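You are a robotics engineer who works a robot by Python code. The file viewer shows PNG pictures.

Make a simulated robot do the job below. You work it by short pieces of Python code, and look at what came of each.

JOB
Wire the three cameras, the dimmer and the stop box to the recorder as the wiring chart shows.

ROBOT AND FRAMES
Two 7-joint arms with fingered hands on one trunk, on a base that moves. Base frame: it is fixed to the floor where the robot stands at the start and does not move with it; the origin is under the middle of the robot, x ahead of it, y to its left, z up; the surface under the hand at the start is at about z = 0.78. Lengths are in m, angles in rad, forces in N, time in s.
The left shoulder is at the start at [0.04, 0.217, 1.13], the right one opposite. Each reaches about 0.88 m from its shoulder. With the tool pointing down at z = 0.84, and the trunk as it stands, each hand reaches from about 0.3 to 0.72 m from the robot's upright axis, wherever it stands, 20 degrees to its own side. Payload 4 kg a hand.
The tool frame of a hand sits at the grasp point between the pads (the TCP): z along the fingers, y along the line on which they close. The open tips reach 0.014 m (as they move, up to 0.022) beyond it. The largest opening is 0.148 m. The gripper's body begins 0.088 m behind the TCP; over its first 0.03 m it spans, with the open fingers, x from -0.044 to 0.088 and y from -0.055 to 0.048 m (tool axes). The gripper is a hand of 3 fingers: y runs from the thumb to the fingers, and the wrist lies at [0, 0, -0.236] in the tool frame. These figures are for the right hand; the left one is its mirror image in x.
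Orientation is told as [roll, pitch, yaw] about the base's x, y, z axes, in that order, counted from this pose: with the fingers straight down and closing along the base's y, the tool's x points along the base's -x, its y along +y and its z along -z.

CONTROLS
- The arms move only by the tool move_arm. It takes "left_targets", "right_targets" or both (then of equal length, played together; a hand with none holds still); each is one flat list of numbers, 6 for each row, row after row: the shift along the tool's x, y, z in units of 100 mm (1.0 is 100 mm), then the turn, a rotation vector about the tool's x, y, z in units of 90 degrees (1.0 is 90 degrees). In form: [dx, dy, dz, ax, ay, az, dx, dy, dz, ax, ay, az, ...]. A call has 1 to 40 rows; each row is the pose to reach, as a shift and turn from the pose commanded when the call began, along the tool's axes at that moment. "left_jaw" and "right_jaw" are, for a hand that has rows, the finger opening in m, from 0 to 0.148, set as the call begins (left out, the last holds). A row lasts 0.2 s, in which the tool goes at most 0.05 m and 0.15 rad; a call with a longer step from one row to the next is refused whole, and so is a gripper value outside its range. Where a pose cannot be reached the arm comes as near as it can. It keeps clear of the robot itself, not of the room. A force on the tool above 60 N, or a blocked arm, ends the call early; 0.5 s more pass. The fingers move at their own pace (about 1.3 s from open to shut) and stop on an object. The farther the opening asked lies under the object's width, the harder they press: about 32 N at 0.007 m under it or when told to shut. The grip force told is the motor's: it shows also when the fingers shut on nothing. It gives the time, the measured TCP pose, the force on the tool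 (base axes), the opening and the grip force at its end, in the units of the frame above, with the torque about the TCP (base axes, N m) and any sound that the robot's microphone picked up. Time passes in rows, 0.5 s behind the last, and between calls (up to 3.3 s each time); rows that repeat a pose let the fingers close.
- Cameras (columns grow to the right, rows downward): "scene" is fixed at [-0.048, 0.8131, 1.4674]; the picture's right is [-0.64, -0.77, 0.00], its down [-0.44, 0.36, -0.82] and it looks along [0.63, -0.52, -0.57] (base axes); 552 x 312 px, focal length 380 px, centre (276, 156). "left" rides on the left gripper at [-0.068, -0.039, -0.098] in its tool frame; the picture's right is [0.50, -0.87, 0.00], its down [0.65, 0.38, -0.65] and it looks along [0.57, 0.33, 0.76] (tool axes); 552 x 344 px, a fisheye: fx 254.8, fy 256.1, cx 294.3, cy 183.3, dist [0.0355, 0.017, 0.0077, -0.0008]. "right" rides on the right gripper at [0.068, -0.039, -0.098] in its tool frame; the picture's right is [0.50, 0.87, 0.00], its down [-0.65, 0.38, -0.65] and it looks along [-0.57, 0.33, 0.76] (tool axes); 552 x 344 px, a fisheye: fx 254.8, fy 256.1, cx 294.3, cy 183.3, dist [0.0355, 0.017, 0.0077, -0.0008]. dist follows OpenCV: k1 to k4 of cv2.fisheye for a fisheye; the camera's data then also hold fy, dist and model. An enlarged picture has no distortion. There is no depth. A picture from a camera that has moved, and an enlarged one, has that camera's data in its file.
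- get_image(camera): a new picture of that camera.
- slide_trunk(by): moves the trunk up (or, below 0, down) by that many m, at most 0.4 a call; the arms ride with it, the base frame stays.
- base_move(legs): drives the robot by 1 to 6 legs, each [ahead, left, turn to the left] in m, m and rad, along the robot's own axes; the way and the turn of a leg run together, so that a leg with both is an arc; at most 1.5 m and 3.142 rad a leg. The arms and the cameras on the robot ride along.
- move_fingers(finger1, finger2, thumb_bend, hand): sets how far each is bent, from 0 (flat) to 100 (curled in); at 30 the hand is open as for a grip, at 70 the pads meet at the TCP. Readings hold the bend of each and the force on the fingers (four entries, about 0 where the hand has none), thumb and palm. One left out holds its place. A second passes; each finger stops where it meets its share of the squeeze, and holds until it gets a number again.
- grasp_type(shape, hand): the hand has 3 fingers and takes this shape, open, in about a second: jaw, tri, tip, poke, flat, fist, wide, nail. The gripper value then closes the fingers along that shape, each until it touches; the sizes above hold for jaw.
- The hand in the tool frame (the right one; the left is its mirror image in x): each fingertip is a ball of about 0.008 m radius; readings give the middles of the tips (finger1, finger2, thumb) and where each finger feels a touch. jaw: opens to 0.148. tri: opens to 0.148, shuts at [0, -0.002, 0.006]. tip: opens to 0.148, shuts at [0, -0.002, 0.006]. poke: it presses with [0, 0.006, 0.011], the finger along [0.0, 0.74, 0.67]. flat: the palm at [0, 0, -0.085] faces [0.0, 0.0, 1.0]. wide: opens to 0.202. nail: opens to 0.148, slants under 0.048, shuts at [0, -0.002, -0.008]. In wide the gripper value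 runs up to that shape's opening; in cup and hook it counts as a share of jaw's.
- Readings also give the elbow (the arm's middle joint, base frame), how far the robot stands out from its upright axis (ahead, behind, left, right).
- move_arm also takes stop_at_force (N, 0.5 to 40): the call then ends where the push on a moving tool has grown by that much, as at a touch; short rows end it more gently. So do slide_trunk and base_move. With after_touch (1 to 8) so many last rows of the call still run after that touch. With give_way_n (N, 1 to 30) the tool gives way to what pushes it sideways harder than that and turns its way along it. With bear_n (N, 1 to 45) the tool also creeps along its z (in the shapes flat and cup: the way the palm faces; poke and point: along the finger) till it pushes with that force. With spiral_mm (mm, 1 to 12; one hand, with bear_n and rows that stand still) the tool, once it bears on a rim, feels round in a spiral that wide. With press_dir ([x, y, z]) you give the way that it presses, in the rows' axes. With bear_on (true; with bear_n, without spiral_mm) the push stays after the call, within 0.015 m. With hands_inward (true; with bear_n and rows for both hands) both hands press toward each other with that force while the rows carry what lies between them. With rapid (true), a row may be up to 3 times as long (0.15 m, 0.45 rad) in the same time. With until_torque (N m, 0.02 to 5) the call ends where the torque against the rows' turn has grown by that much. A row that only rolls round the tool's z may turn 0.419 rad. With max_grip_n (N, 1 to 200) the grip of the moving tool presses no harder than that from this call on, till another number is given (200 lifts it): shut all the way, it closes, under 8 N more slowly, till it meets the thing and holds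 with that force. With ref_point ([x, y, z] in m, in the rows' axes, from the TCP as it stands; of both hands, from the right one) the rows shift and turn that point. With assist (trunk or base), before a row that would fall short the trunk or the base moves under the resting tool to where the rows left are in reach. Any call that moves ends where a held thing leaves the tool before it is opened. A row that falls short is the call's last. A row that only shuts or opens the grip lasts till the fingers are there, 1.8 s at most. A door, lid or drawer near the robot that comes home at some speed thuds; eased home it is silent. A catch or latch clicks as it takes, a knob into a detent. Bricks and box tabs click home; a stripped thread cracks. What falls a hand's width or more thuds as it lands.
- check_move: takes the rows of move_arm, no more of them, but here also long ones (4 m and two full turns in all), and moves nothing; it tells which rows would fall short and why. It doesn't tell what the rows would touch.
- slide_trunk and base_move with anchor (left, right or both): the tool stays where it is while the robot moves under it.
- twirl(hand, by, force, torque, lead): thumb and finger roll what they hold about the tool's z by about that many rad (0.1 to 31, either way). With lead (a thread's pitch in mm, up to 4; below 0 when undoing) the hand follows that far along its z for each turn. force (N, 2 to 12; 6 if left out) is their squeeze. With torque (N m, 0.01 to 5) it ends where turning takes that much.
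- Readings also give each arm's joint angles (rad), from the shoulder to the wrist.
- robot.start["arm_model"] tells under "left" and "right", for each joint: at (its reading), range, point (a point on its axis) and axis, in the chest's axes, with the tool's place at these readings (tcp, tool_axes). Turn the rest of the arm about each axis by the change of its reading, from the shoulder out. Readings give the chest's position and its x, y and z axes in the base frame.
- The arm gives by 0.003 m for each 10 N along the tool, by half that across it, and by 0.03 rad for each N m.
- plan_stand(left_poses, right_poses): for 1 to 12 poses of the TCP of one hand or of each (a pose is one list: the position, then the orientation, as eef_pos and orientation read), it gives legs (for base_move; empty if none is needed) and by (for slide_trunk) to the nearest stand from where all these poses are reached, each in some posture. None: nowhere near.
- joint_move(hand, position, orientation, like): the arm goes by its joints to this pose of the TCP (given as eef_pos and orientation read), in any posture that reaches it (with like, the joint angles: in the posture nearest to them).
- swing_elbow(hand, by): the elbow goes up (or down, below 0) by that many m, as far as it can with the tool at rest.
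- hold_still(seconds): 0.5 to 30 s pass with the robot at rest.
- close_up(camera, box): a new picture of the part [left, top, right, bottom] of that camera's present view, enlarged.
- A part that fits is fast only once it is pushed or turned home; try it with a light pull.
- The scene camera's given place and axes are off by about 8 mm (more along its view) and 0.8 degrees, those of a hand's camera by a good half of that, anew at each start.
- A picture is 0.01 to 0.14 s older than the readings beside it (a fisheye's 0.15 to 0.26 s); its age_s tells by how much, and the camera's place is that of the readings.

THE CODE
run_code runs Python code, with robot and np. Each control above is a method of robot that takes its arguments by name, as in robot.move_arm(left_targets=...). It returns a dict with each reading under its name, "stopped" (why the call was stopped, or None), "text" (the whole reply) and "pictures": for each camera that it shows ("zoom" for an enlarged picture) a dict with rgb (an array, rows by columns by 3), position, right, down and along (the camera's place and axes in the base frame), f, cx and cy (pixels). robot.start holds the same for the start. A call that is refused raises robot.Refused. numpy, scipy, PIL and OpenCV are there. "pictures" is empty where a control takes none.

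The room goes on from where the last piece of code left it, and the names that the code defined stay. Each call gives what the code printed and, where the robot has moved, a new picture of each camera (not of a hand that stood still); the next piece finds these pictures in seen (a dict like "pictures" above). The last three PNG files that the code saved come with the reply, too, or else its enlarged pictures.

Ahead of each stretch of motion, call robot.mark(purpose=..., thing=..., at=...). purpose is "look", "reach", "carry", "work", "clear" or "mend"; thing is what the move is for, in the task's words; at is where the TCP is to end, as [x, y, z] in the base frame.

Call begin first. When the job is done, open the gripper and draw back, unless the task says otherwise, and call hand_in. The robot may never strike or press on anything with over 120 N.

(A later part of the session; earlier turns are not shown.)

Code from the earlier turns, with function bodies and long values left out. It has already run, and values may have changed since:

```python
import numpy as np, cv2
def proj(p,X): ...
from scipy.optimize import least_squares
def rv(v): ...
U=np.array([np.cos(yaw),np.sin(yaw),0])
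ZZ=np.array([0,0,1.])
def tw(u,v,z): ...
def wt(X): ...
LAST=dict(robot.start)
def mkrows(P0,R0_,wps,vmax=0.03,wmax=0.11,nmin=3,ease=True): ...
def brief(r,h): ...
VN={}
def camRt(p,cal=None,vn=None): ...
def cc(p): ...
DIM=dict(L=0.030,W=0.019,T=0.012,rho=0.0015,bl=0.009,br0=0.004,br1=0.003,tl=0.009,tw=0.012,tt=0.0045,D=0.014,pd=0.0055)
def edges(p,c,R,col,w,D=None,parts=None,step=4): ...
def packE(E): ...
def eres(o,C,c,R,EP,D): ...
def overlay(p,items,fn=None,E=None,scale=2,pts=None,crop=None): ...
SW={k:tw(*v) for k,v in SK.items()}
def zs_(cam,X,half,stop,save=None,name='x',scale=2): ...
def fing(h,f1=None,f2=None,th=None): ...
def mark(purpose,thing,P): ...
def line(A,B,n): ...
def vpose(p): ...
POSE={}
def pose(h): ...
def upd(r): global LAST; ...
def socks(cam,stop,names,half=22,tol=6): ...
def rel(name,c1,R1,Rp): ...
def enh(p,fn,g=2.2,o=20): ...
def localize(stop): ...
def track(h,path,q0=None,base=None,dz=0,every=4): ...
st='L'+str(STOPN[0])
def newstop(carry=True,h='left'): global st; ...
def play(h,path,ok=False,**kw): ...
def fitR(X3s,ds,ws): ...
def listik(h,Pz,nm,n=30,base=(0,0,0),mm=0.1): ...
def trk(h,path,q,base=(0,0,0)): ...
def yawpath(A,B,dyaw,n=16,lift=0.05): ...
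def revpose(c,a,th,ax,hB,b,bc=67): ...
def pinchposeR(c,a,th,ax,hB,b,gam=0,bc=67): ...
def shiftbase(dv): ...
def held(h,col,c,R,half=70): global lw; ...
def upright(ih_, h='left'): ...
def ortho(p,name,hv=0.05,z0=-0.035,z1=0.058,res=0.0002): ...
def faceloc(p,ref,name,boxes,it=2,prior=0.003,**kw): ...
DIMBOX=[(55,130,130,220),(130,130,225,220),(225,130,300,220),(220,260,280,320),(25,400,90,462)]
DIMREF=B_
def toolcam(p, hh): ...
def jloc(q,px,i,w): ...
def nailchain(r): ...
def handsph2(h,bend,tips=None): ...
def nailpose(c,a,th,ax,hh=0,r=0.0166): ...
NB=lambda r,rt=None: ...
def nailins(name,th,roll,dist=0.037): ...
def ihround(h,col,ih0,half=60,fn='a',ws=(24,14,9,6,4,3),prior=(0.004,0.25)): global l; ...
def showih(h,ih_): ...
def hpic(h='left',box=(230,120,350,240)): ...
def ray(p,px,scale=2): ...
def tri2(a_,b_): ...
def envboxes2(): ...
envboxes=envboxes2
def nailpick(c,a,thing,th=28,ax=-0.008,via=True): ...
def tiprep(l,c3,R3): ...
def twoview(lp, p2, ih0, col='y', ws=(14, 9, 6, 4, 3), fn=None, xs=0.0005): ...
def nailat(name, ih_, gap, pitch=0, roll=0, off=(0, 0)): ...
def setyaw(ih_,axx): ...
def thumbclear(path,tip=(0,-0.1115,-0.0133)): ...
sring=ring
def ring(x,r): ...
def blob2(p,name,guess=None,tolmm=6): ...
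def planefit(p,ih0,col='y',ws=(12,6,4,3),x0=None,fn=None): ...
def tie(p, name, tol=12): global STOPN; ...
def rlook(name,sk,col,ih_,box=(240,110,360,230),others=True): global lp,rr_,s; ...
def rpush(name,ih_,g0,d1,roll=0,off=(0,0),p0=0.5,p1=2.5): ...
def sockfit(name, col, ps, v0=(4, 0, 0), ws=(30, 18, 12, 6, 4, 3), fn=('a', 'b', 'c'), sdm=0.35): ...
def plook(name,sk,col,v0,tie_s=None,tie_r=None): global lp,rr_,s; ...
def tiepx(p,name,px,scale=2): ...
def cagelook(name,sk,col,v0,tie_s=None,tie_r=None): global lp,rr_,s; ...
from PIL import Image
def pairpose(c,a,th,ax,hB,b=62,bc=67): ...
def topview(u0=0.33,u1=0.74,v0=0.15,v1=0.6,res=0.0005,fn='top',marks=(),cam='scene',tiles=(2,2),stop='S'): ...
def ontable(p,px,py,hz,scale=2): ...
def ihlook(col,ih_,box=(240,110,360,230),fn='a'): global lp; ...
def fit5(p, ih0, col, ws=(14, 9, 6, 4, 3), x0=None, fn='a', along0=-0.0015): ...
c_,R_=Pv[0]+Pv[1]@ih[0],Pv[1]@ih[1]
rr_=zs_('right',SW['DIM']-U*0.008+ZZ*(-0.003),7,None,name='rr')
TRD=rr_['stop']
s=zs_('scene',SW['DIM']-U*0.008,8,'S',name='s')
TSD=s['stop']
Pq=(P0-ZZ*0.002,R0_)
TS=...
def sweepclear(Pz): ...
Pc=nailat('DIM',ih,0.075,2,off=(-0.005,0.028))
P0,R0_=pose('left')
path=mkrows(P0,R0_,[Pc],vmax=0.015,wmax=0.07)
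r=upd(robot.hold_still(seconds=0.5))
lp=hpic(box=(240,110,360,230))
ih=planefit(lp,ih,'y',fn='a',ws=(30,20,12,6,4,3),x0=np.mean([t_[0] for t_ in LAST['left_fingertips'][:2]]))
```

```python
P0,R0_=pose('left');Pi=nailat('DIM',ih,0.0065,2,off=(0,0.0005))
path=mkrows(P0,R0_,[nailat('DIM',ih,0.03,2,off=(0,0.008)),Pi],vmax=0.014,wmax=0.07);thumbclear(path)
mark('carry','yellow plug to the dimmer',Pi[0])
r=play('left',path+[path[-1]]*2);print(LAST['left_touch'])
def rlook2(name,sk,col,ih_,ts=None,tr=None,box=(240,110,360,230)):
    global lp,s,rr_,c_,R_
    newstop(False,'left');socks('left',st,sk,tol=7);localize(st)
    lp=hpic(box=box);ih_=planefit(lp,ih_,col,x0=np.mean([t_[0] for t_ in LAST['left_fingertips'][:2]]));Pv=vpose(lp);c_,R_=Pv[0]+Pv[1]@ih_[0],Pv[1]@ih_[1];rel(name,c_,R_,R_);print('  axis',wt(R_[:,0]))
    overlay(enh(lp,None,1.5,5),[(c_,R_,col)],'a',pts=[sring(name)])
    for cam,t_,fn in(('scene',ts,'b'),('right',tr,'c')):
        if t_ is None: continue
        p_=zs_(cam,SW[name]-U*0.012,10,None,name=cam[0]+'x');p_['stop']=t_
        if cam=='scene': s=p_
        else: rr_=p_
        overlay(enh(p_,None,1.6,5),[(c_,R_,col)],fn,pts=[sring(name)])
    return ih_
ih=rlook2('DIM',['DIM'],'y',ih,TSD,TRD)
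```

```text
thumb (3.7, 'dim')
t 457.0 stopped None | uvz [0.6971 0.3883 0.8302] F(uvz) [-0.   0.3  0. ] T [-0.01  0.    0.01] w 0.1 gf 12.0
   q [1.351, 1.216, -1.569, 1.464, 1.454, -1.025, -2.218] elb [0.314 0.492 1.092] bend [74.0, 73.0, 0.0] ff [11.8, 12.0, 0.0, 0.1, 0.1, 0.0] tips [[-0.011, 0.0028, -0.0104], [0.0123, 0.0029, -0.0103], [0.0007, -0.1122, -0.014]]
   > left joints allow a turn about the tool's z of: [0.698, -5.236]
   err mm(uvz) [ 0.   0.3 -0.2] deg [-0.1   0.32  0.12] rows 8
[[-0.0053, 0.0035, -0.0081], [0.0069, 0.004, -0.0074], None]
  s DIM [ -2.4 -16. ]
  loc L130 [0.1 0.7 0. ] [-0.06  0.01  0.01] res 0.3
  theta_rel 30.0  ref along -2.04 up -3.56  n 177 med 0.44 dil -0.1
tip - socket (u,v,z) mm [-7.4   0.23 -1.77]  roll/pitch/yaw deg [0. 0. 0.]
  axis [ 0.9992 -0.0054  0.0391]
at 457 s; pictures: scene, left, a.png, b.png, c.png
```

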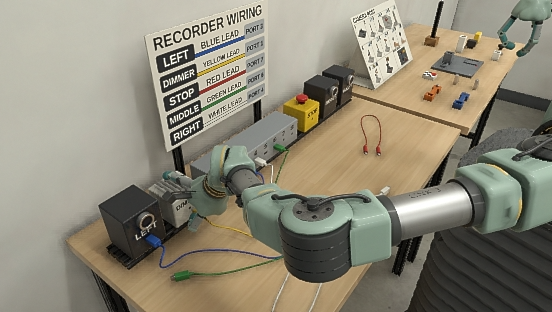

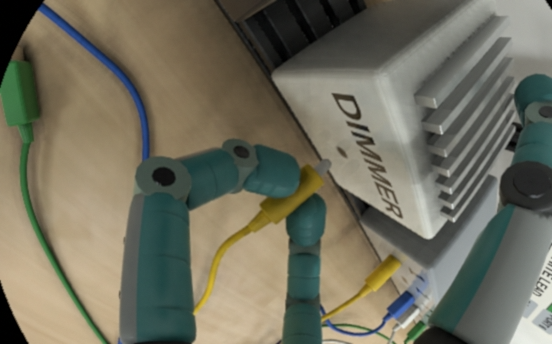

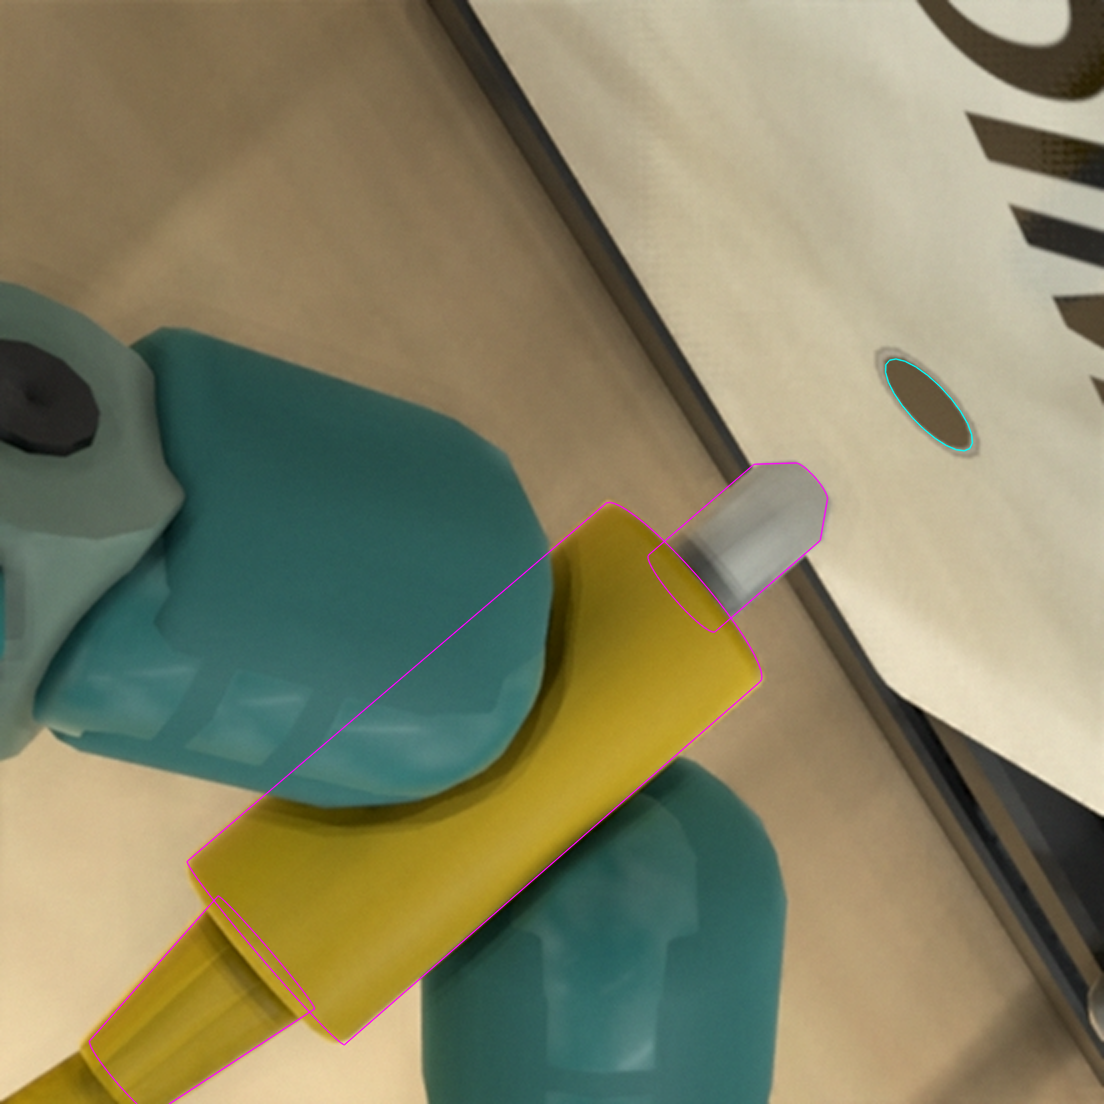

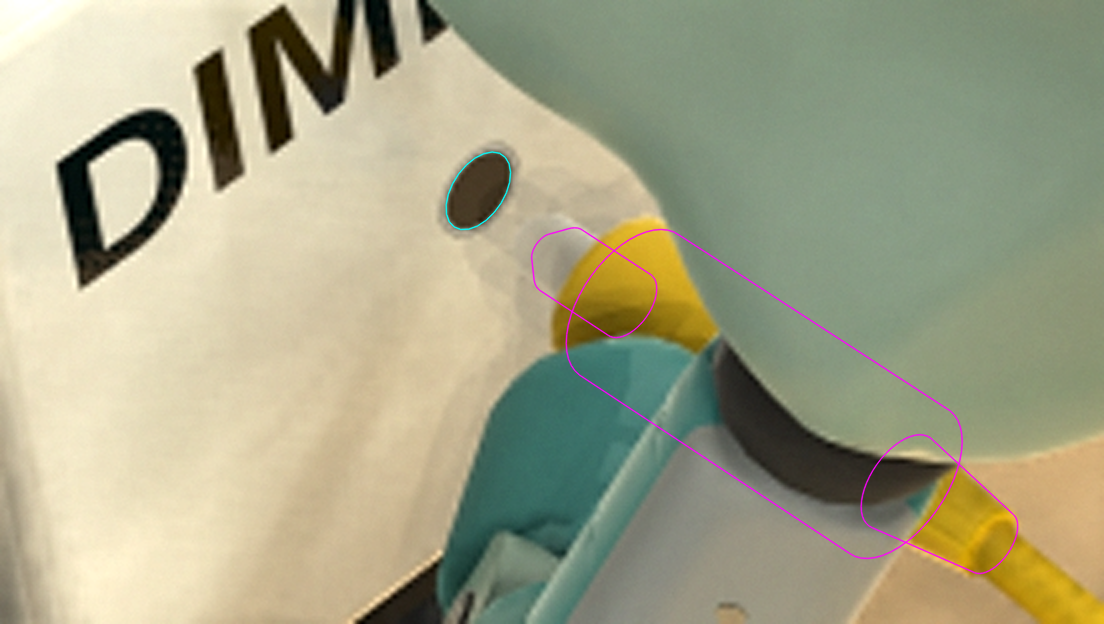

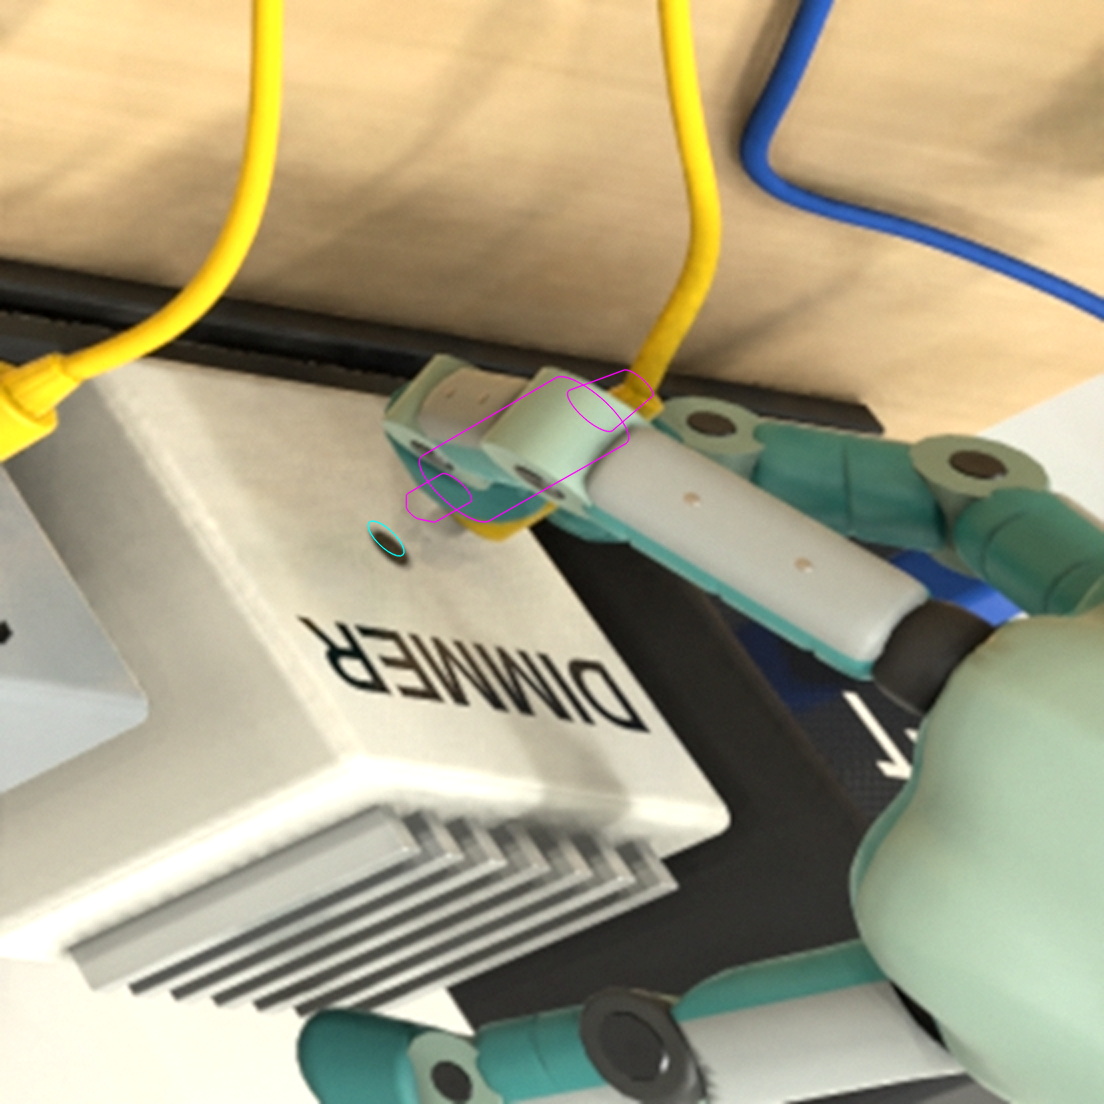

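```python
def losfit(name,col,ih_,ps,ws=(24,16,10,6,4),fns=('b','c')):
    # slide the hand (and its camera) along the ray to the socket till the plug fits the other views
    global c_,R_
    o,C=camRt(lp);d=SW[name]-o;d/=np.linalg.norm(d);Pv=vpose(lp);c0,R_=Pv[0]+Pv[1]@ih_[0],Pv[1]@ih_[1];lam=0.0
    for w in ws:
        Es=[edges(p,c0+d*lam*1e-3,R_,col,w) for p in ps];EPs=[packE(E) for E in Es]
        f=lambda v:np.concatenate([eres(*camRt(p),c0+d*v[0]*1e-3,R_,EP,DIM)/0.00025/max(1,w/6) for p,EP,E in zip(ps,EPs,Es) if len(E)]+[v/3])
        r_=least_squares(f,[lam],loss='cauchy');lam=r_.x[0]
    c_=c0+d*lam*1e-3
    print('  los %.2f mm'%lam,wt(d).round(2),[(len(E),round(float(np.median(np.abs(eres(*camRt(p),c_,R_,EP,DIM))))*1000,2)) for p,E,EP in zip(ps,Es,EPs) if len(E)])
    VN[st][:3]+=C.T@d*lam*1e-3;rel(name,c_,R_,R_)
    for p,E,fn in zip(ps,Es,fns): overlay(enh(p,None,1.6,5),[(c_,R_,col)],fn,E,pts=[sring(name)])
rr_=zs_('right',SW['DIM']-U*0.012,7,None,name='rr');tie(rr_,'DIM');TRD=rr_['stop']
VN0=VN[st].copy()
lf=zs_('left',SW['DIM']+ZZ*0.015,70,st,name='lf');faceloc(lf,DIMREF,'DIM',DIMBOX[:3]);Pv=vpose(lp);rel('DIM',Pv[0]+Pv[1]@ih[0],Pv[1]@ih[1],Pv[1]@ih[1]);VN[st]=VN0
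losfit('DIM','y',ih,[s,rr_])
```

```text
tied right [-2.68 -3.61]
  faceloc [-0.88  0.91  1.17] res 0.3 [(0.99, 0.4, -1.4), (0.97, -1.2, -1.6), (0.96, -3.1, -1.3)]
  faceloc [-0.06  0.09  0.11] res 0.3 [(0.99, 0.2, 0.0), (0.98, 0.1, -0.2), (0.97, -0.1, 0.2)]
tip - socket (u,v,z) mm [-8.35  1.23 -0.49]  roll/pitch/yaw deg [0. 0. 0.]
  los -0.96 mm [ 0.34 -0.57 -0.75] [(47, 0.4), (16, 0.81)]
tip - socket (u,v,z) mm [-7.73  0.78 -1.05]  roll/pitch/yaw deg [0. 0. 0.]
at 457 s; pictures: b.png, c.png
```

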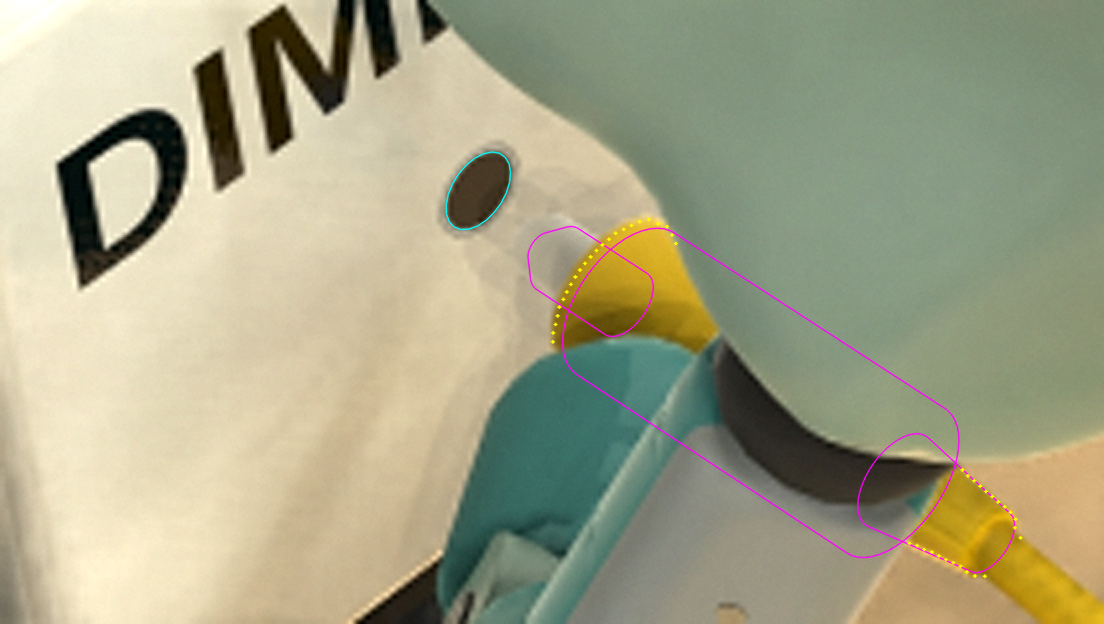

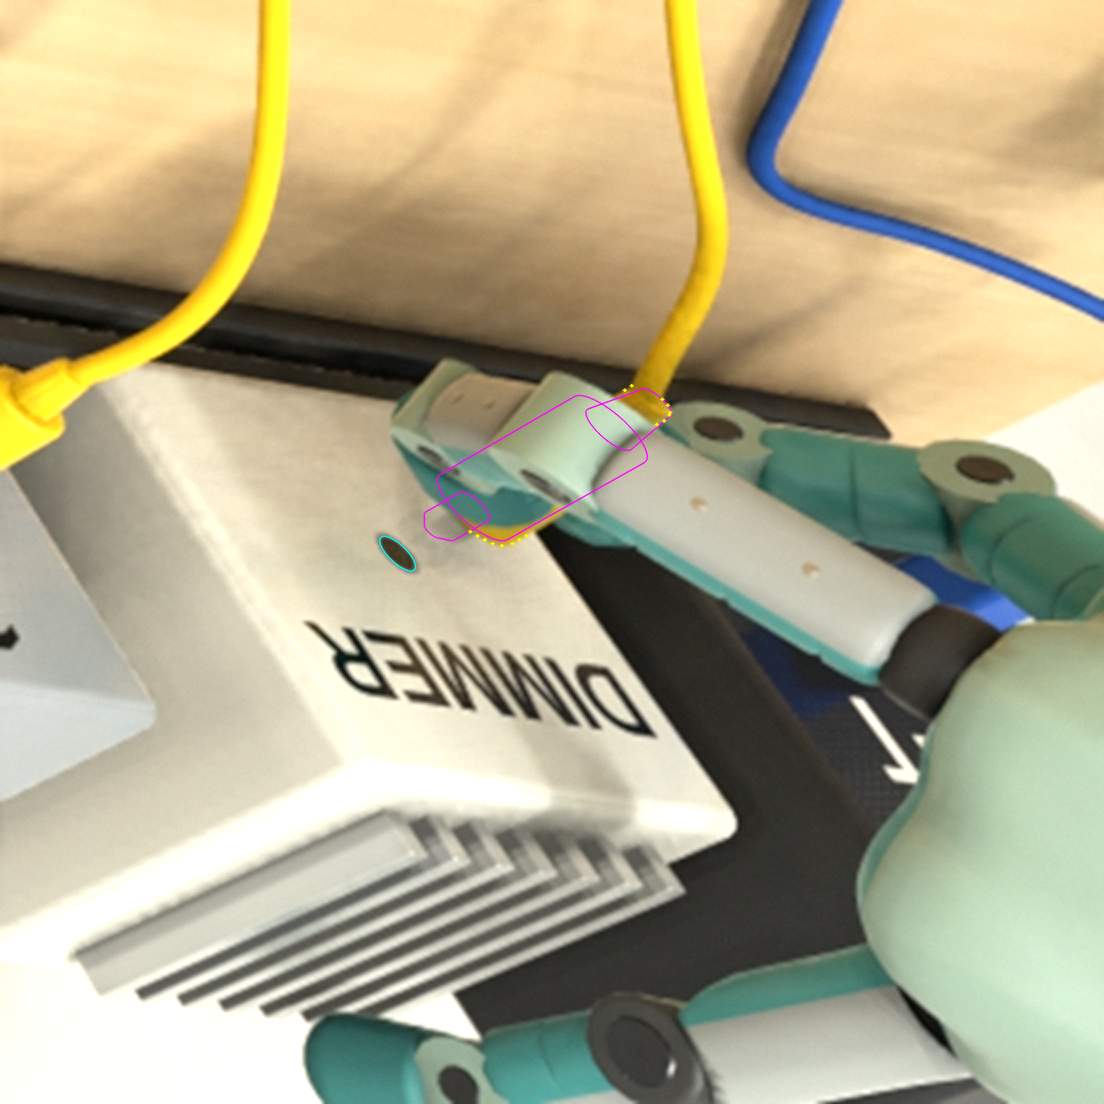

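```python
def jointfit(name,col,ih_,ps,ws=(14,9,6,4,3),fns=('a','b','c'),sx=0.4,sl=1.5):
    global c_,R_
    o,C=camRt(lp);d=SW[name]-o;d/=np.linalg.norm(d);Pv=vpose(lp);x0=np.mean([t_[0] for t_ in LAST['left_fingertips'][:2]]);al=[lp]+ps
    def un(v):
        return ih_[0]+v[:3]*1e-3,ih_[1]@rv([0,v[3]*0.03,v[4]*0.03])
    def world(v,i):
        c,R=un(v);return Pv[0]+Pv[1]@c+(d*v[5]*1e-3 if i else 0),Pv[1]@R
    v=np.zeros(6+len(al));cams=[camRt(p) for p in al];px=[np.linalg.norm(SW[name]-cm[0])/p['f'] for p,cm in zip(al,cams)]
    for w in ws:
        Es=[edges(p,*world(v,i),col,max(6,w)) for i,p in enumerate(al)];EPs=[packE(E) for E in Es]
        def f(v_):
            rs=[(eres(*cams[i],*world(v_,i),EPs[i],DIM)/px[i]-v_[6+i])/max(0.8,w/6)*(0.5 if i==0 else 1) for i in range(len(al)) if len(Es[i])]
            return np.concatenate(rs+[[(un(v_)[0][0]-x0)*1e3/sx*2,v_[5]/sl],v_[6:]/0.5])
        r_=least_squares(f,v,loss='cauchy');v=r_.x
    c_,R_=world(v,1);ih2=un(v);VN[st][:3]+=C.T@d*v[5]*1e-3
    print('  los %.2f'%v[5],'dil',v[6:].round(1),[(len(Es[i]),round(float(np.median(np.abs(eres(*cams[i],*world(v,i),EPs[i],DIM)/px[i]-v[6+i]))),2)) for i in range(len(al)) if len(Es[i])],'ih',(ih2[0]*1000).round(1),ih2[1][:,0].round(3))
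    rel(name,c_,R_,R_);print('  axis',wt(R_[:,0]))
    for p,E,fn in zip(al,Es,fns): overlay(enh(p,None,1.6,5),[(c_,R_,col)],fn,E,pts=[sring(name)])
    return ih2
ihJ=jointfit('DIM','y',ih,[s,rr_])
```

```text
los 2.42 dil [ 1.5 -0.2 -0.3] [(180, 0.4), (53, 0.45), (18, 0.67)] ih [-1.3  3.1 -9.1] [-0.022 -0.891  0.454]
tip - socket (u,v,z) mm [-7.37  2.15  1.03]  roll/pitch/yaw deg [0. 0. 0.]
  axis [0.9955 0.0293 0.0905]
at 457 s; pictures: a.png, b.png, c.png
```

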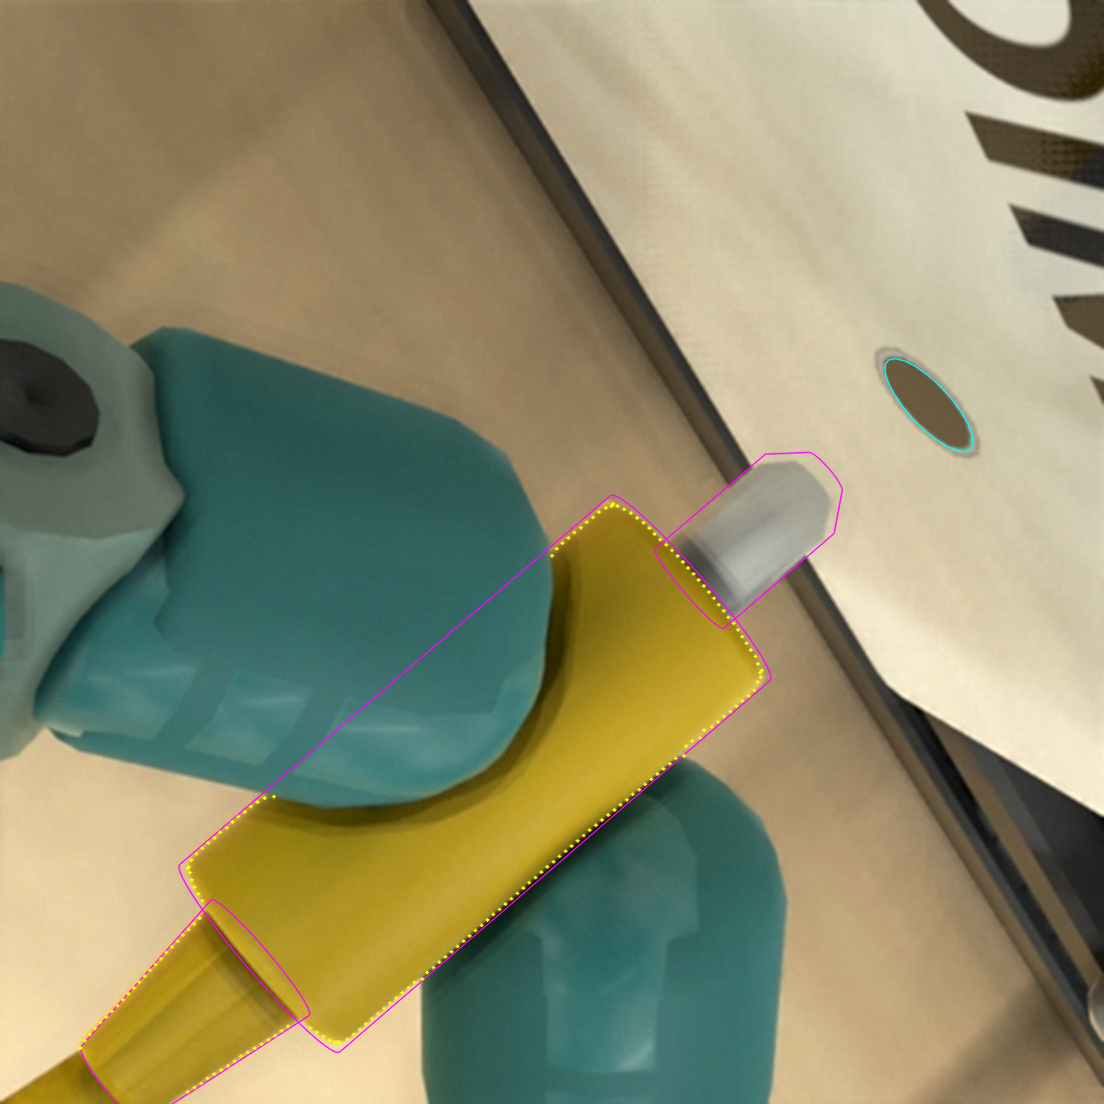

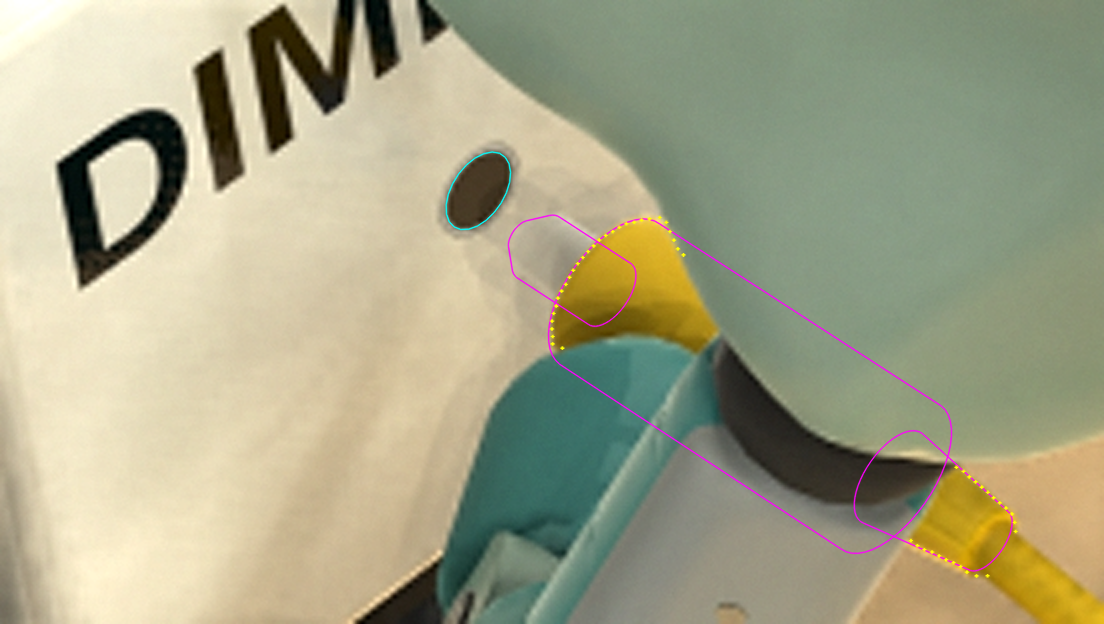

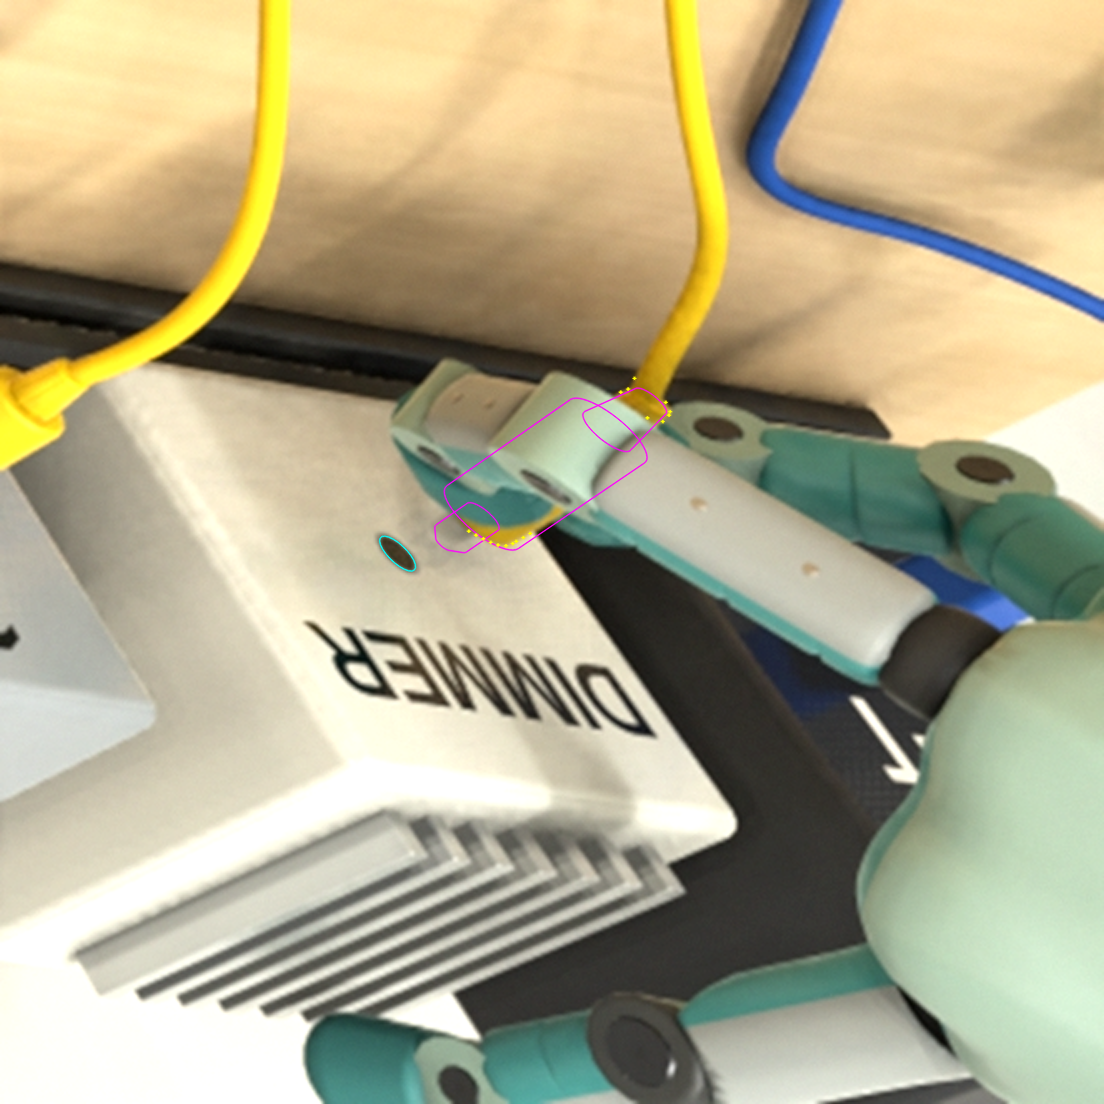

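```python
VN[st]=VN0.copy();faceloc(lf,DIMREF,'DIM',DIMBOX[:3])
ih=planefit(lp,setyaw(ih,0.0),'y',x0=0.0006);Pv=vpose(lp);c_,R_=Pv[0]+Pv[1]@ih[0],Pv[1]@ih[1];rel('DIM',c_,R_,R_);print('  axis',wt(R_[:,0]))
def sidebyside(p,items,name,fn,X=None,hw=250,gam=2.0):
    e=enh(p,None,gam,5);im=overlay(e,items,None,pts=[sring(name)]);raw=cv2.resize(e['rgb'],im.shape[1::-1],interpolation=cv2.INTER_CUBIC)
    x_,y_=(proj(cc(p),SW[name]-U*0.012 if X is None else X)[0]*2).astype(int);sl=(slice(max(0,y_-hw),y_+hw),slice(max(0,x_-hw),x_+hw))
    o_=np.hstack([im[sl],raw[sl]]);Image.fromarray(cv2.resize(o_,None,fx=1100/o_.shape[1],fy=1100/o_.shape[1],interpolation=cv2.INTER_CUBIC)).save(fn+'.png')
sidebyside(rr_,[(c_,R_,'y')],'DIM','d7',hw=150);sidebyside(s,[(c_,R_,'y')],'DIM','d8',hw=250)
```

```text
faceloc [-1.34  1.68  2.2 ] res 0.3 [(0.99, 2.2, -0.0), (0.95, -0.4, -0.3), (0.95, -3.3, 0.0)]
  faceloc [-0.1   0.15  0.17] res 0.3 [(0.99, 0.3, 0.1), (0.98, 0.1, -0.1), (0.97, -0.1, 0.3)]
  theta_rel 29.1  ref along -2.12 up -3.56  n 178 med 0.35 dil -0.2
tip - socket (u,v,z) mm [-8.34  1.58 -0.09]  roll/pitch/yaw deg [0. 0. 0.]
  axis [0.9985 0.0073 0.0541]
at 457 s; pictures: d7.png, d8.png
```

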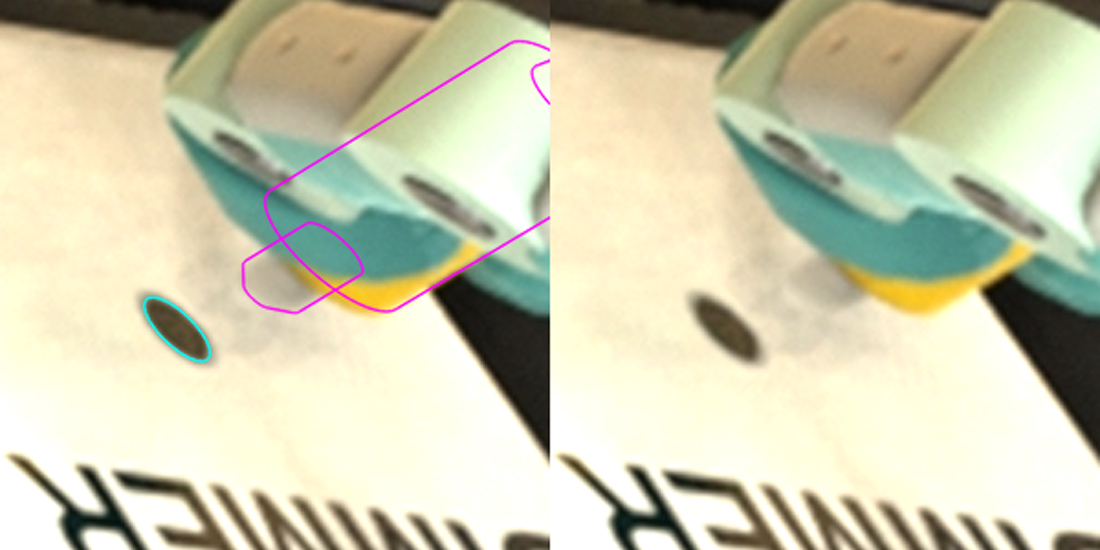

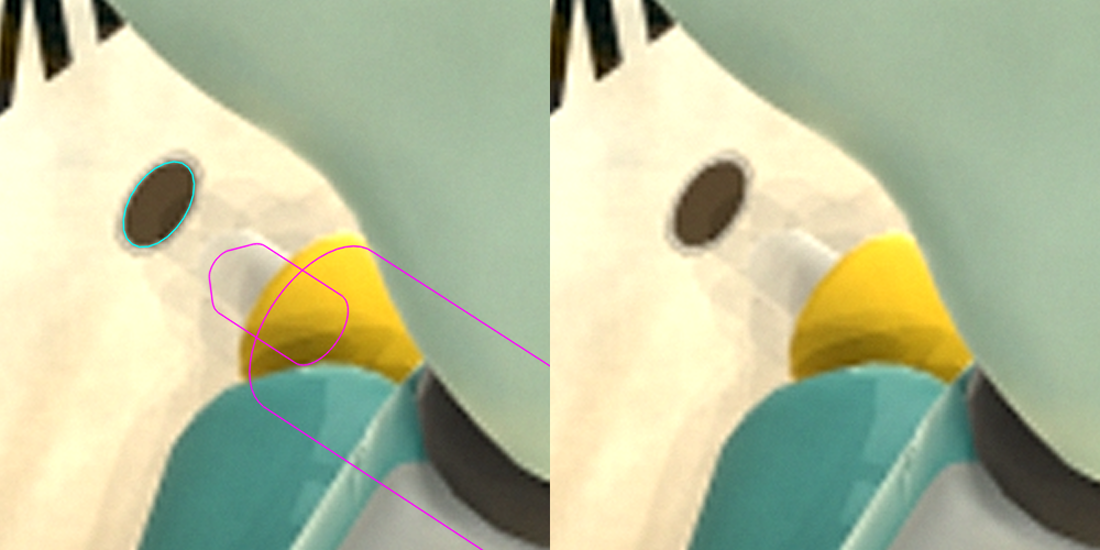

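```python
Pv=vpose(lp);POSE['left']=(LAST['clock'],(Pv[0]+tw(0.0006,-0.00025,-0.0001),Pv[1]));P0,R0_=pose('left')
A=nailat('DIM',ih,0.003,2.0);M=nailat('DIM',ih,-0.002,2.0);B=nailat('DIM',ih,-0.008,2.5,off=(-0.001,0.001))
path=line((P0,R0_),A,3)+[A]+line(A,M,3)+line(M,B,4)+[B,B];thumbclear(path)
mark('work','yellow plug into the dimmer',B[0])
r=play('left',path);print(LAST['left_touch'],wt(np.array(LAST['left_mean force'])))
def dimlook(v0):
    global lp,s,rr_
    newstop(True,'left');lf=zs_('left',SW['DIM']+ZZ*0.015,70,st,name='lf');faceloc(lf,DIMREF,'DIM',DIMBOX[:3])
    lp=hpic(box=(250,110,370,230));s=zs_('scene',SW['DIM']-U*0.012,10,'S',name='s');s['stop']=TSD;rr_=zs_('right',SW['DIM']-U*0.012,7,TRD,name='rr')
    return sockfit('DIM','y',[lp,s,rr_],v0=v0,ws=(24,18,12,6,4,3))
cS,RS,vS=dimlook((3,2,0))
ih3=planefit(lp,ih,'y',x0=np.mean([t_[0] for t_ in LAST['left_fingertips'][:2]]));showih('left',ih3)
```

```text
thumb (1.1, 'dim')
t 459.7 stopped None | uvz [0.7101 0.387  0.8306] F(uvz) [-8.9  0.1  0. ] T [-0.01 -0.04 -0.02] w 0.1025 gf 13.8
   q [1.36, 1.168, -1.562, 1.381, 1.501, -1.049, -2.269] elb [0.327 0.478 1.089] bend [73.0, 73.0, 1.0] ff [13.8, 13.6, 0.1, 0.1, 0.1, 0.0] tips [[-0.0108, 0.0049, -0.01], [0.0124, 0.0056, -0.0094], [0.0007, -0.1122, -0.014]]
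   > left joints allow a turn about the tool's z of: [0.698, -5.236]
   err mm(uvz) [-2.8  0.9 -1. ] deg [-0.26 -0.42 -0.09] rows 13
[[-0.0055, 0.0062, -0.0067], [0.0062, 0.0059, -0.0066], None] [-8.2369  0.0001 -0.65  ]
  faceloc [ 1.1   0.42 -1.23] res 1.1 [(0.9, 9.7, 8.4), (0.9, 12.9, 7.5), (0.95, 16.5, 8.9)]
  faceloc [ 0.04 -0.08 -0.08] res 1.0 [(0.93, -0.1, 0.4), (0.92, 0.1, -0.6), (0.97, 0.2, 0.5)]
  depth 3.8 pitch 4.6 yaw 0.8 mouth v 0.74 z 0.28 n [161, 63, 19] med 0.39 centre off (v,z) mm [ 0.4 -1.4]
  theta_rel 27.0  ref along 0.34 up -1.26  n 141 med 0.43 dil -0.9
  centre [ 0.8  7.5 -5.9] axis [ 0.    -0.891  0.453] theta_rel 27.0
   touch [[0.8, 6.3, 1.3], [1.1, -5.4, 1.4], None]
   tips  [[0.5, 11.6, 4.9], [0.1, -11.6, 4.0], [103.0, 0.1, 61.5]]
at 460 s; pictures: scene, left, a.png, b.png, c.png
```

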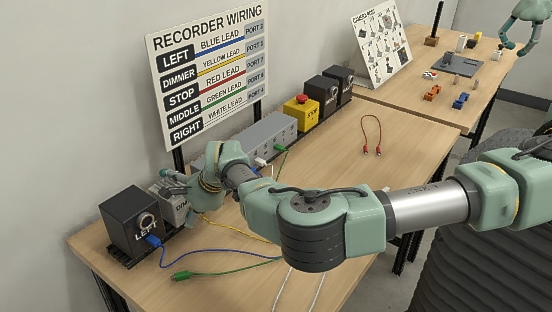

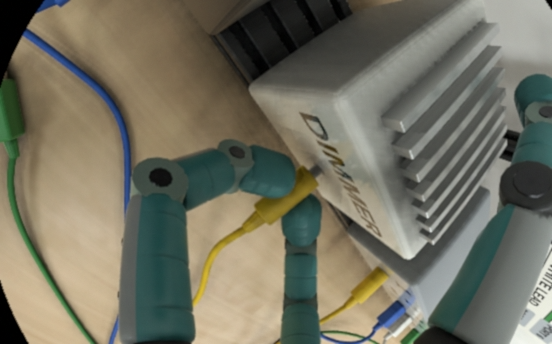

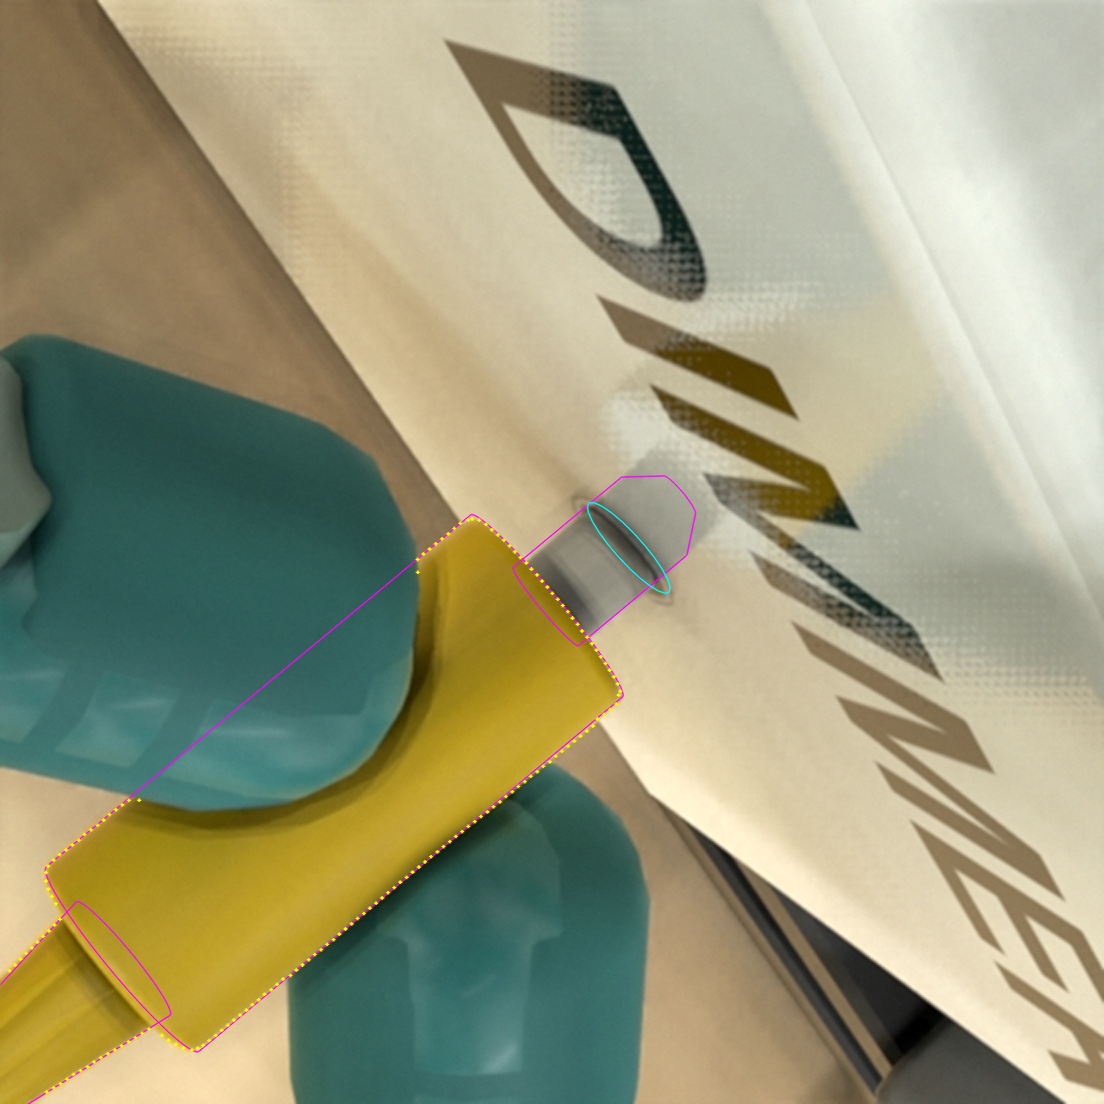

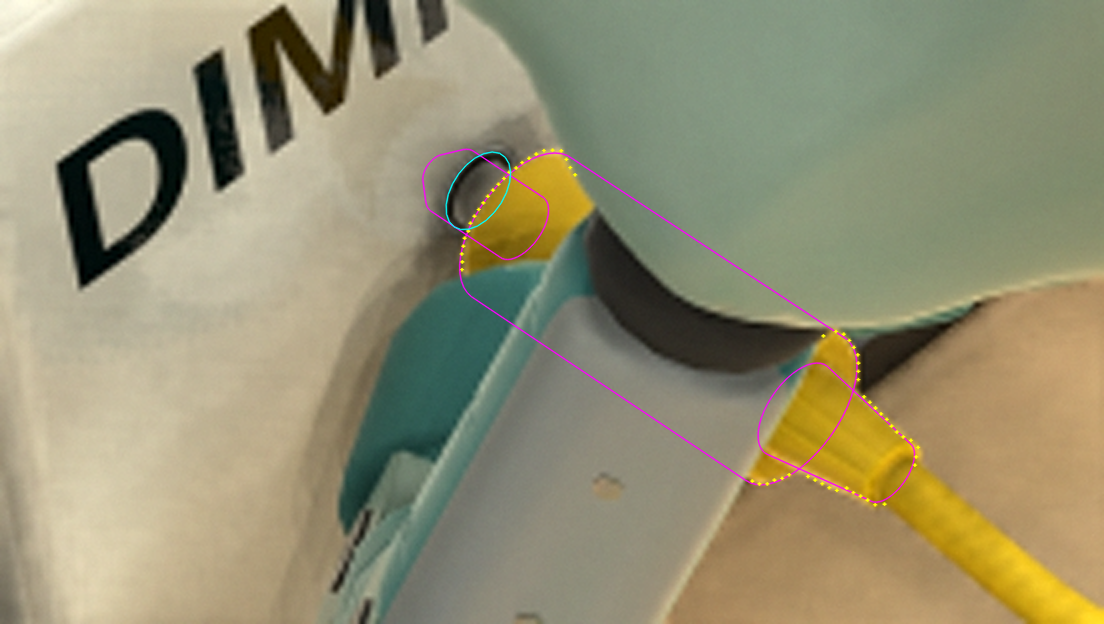

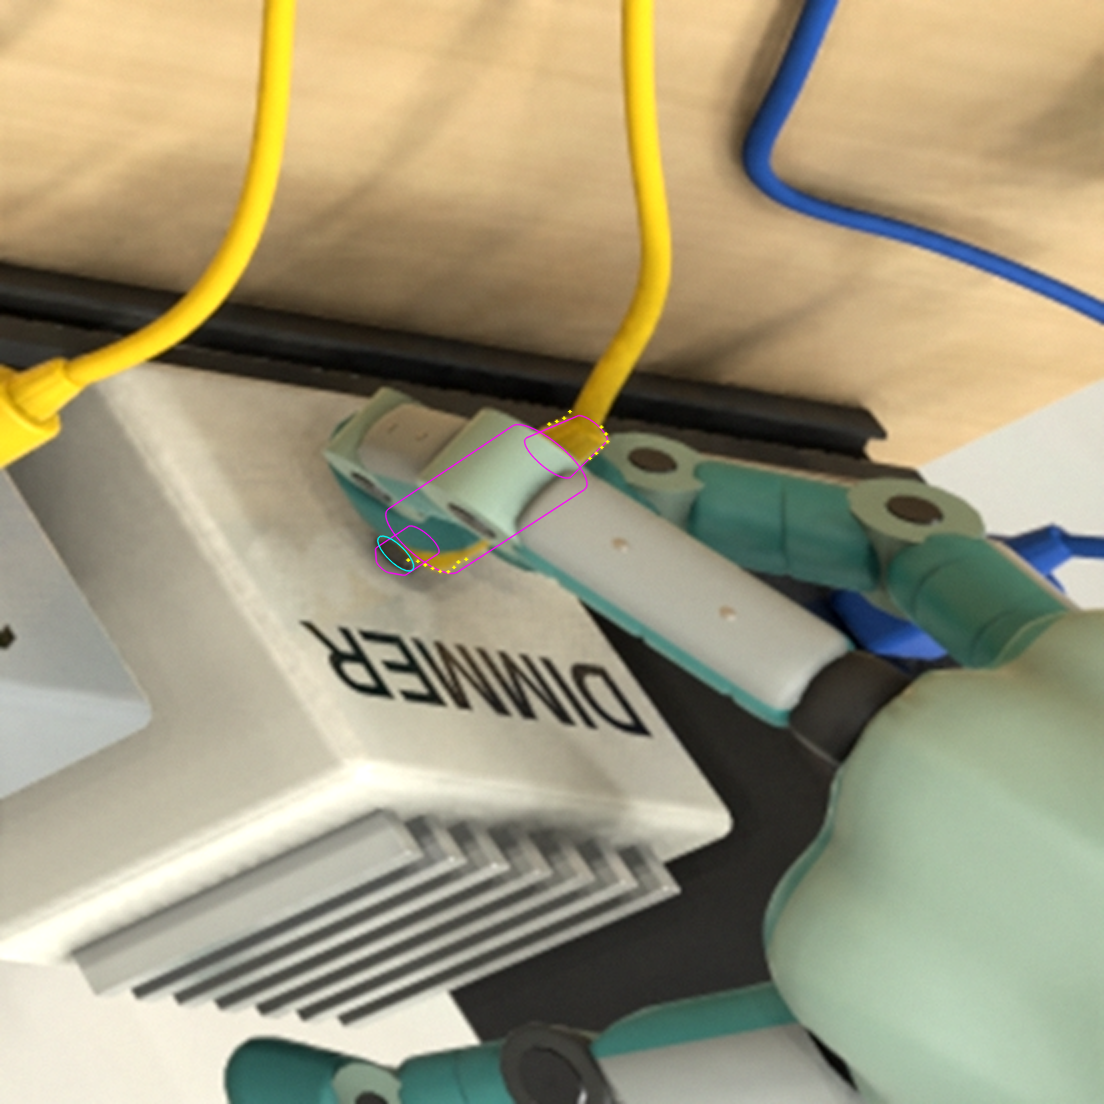

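```python
P0,R0_=pose('left');B2=(P0+tw(0.0025,-0.0006,0.0021),R0_)
r=play('left',line((P0,R0_),(P0+tw(0.0005,-0.0002,0.0012),R0_),1)+line((P0+tw(0.0005,-0.0002,0.0012),R0_),B2,2)+[B2,B2]);print(LAST['left_touch'],wt(np.array(LAST['left_mean force'])))
cS,RS,vS=dimlook((4.5,2,0))
ih3=planefit(lp,ih3,'y',x0=np.mean([t_[0] for t_ in LAST['left_fingertips'][:2]]));showih('left',ih3)
```

```text
t 460.9 stopped None | uvz [0.7102 0.3866 0.8322] F(uvz) [-10.7  -0.1  -0.6] T [ 0.01 -0.03 -0.01] w 0.1033 gf 14.4
   q [1.363, 1.164, -1.56, 1.374, 1.506, -1.054, -2.272] elb [0.33  0.476 1.088] bend [73.0, 73.0, 1.0] ff [14.2, 13.7, 0.1, 0.1, 0.0, 0.0] tips [[-0.0108, 0.0062, -0.0094], [0.0124, 0.0056, -0.0094], [0.0007, -0.1122, -0.014]]
   > left joints allow a turn about the tool's z of: [0.698, -5.236]
   err mm(uvz) [-2.4  0.2 -0.5] deg [-0.   -0.1   0.06] rows 5
[[-0.0062, 0.0059, -0.0077], [0.0058, 0.0063, -0.0058], None] [-9.7216  0.2841 -0.89  ]
  faceloc [-0.35  0.02  0.05] res 1.1 [(0.92, -2.6, -4.8), (0.91, -3.6, -5.7), (0.96, -4.9, -4.3)]
  faceloc [-0.02  0.04  0.05] res 1.1 [(0.93, 0.0, 0.0), (0.92, 0.1, -0.9), (0.97, -0.1, 0.6)]
  depth 4.6 pitch 2.4 yaw 1.0 mouth v 0.15 z 0.34 n [155, 63, 17] med 0.62 centre off (v,z) mm [-0.2 -0.5]
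  theta_rel 28.5  ref along 1.07 up -1.08  n 155 med 1.52 dil 0.1
  centre [ 0.8  8.2 -6.1] axis [ 0.    -0.878  0.478] theta_rel 28.5
   touch [[1.3, 7.0, 2.5], [1.8, -5.0, 0.7], None]
   tips  [[0.2, 11.6, 3.9], [0.7, -11.6, 4.2], [102.0, 0.1, 64.5]]
at 461 s; pictures: scene, a.png, b.png, c.png
```

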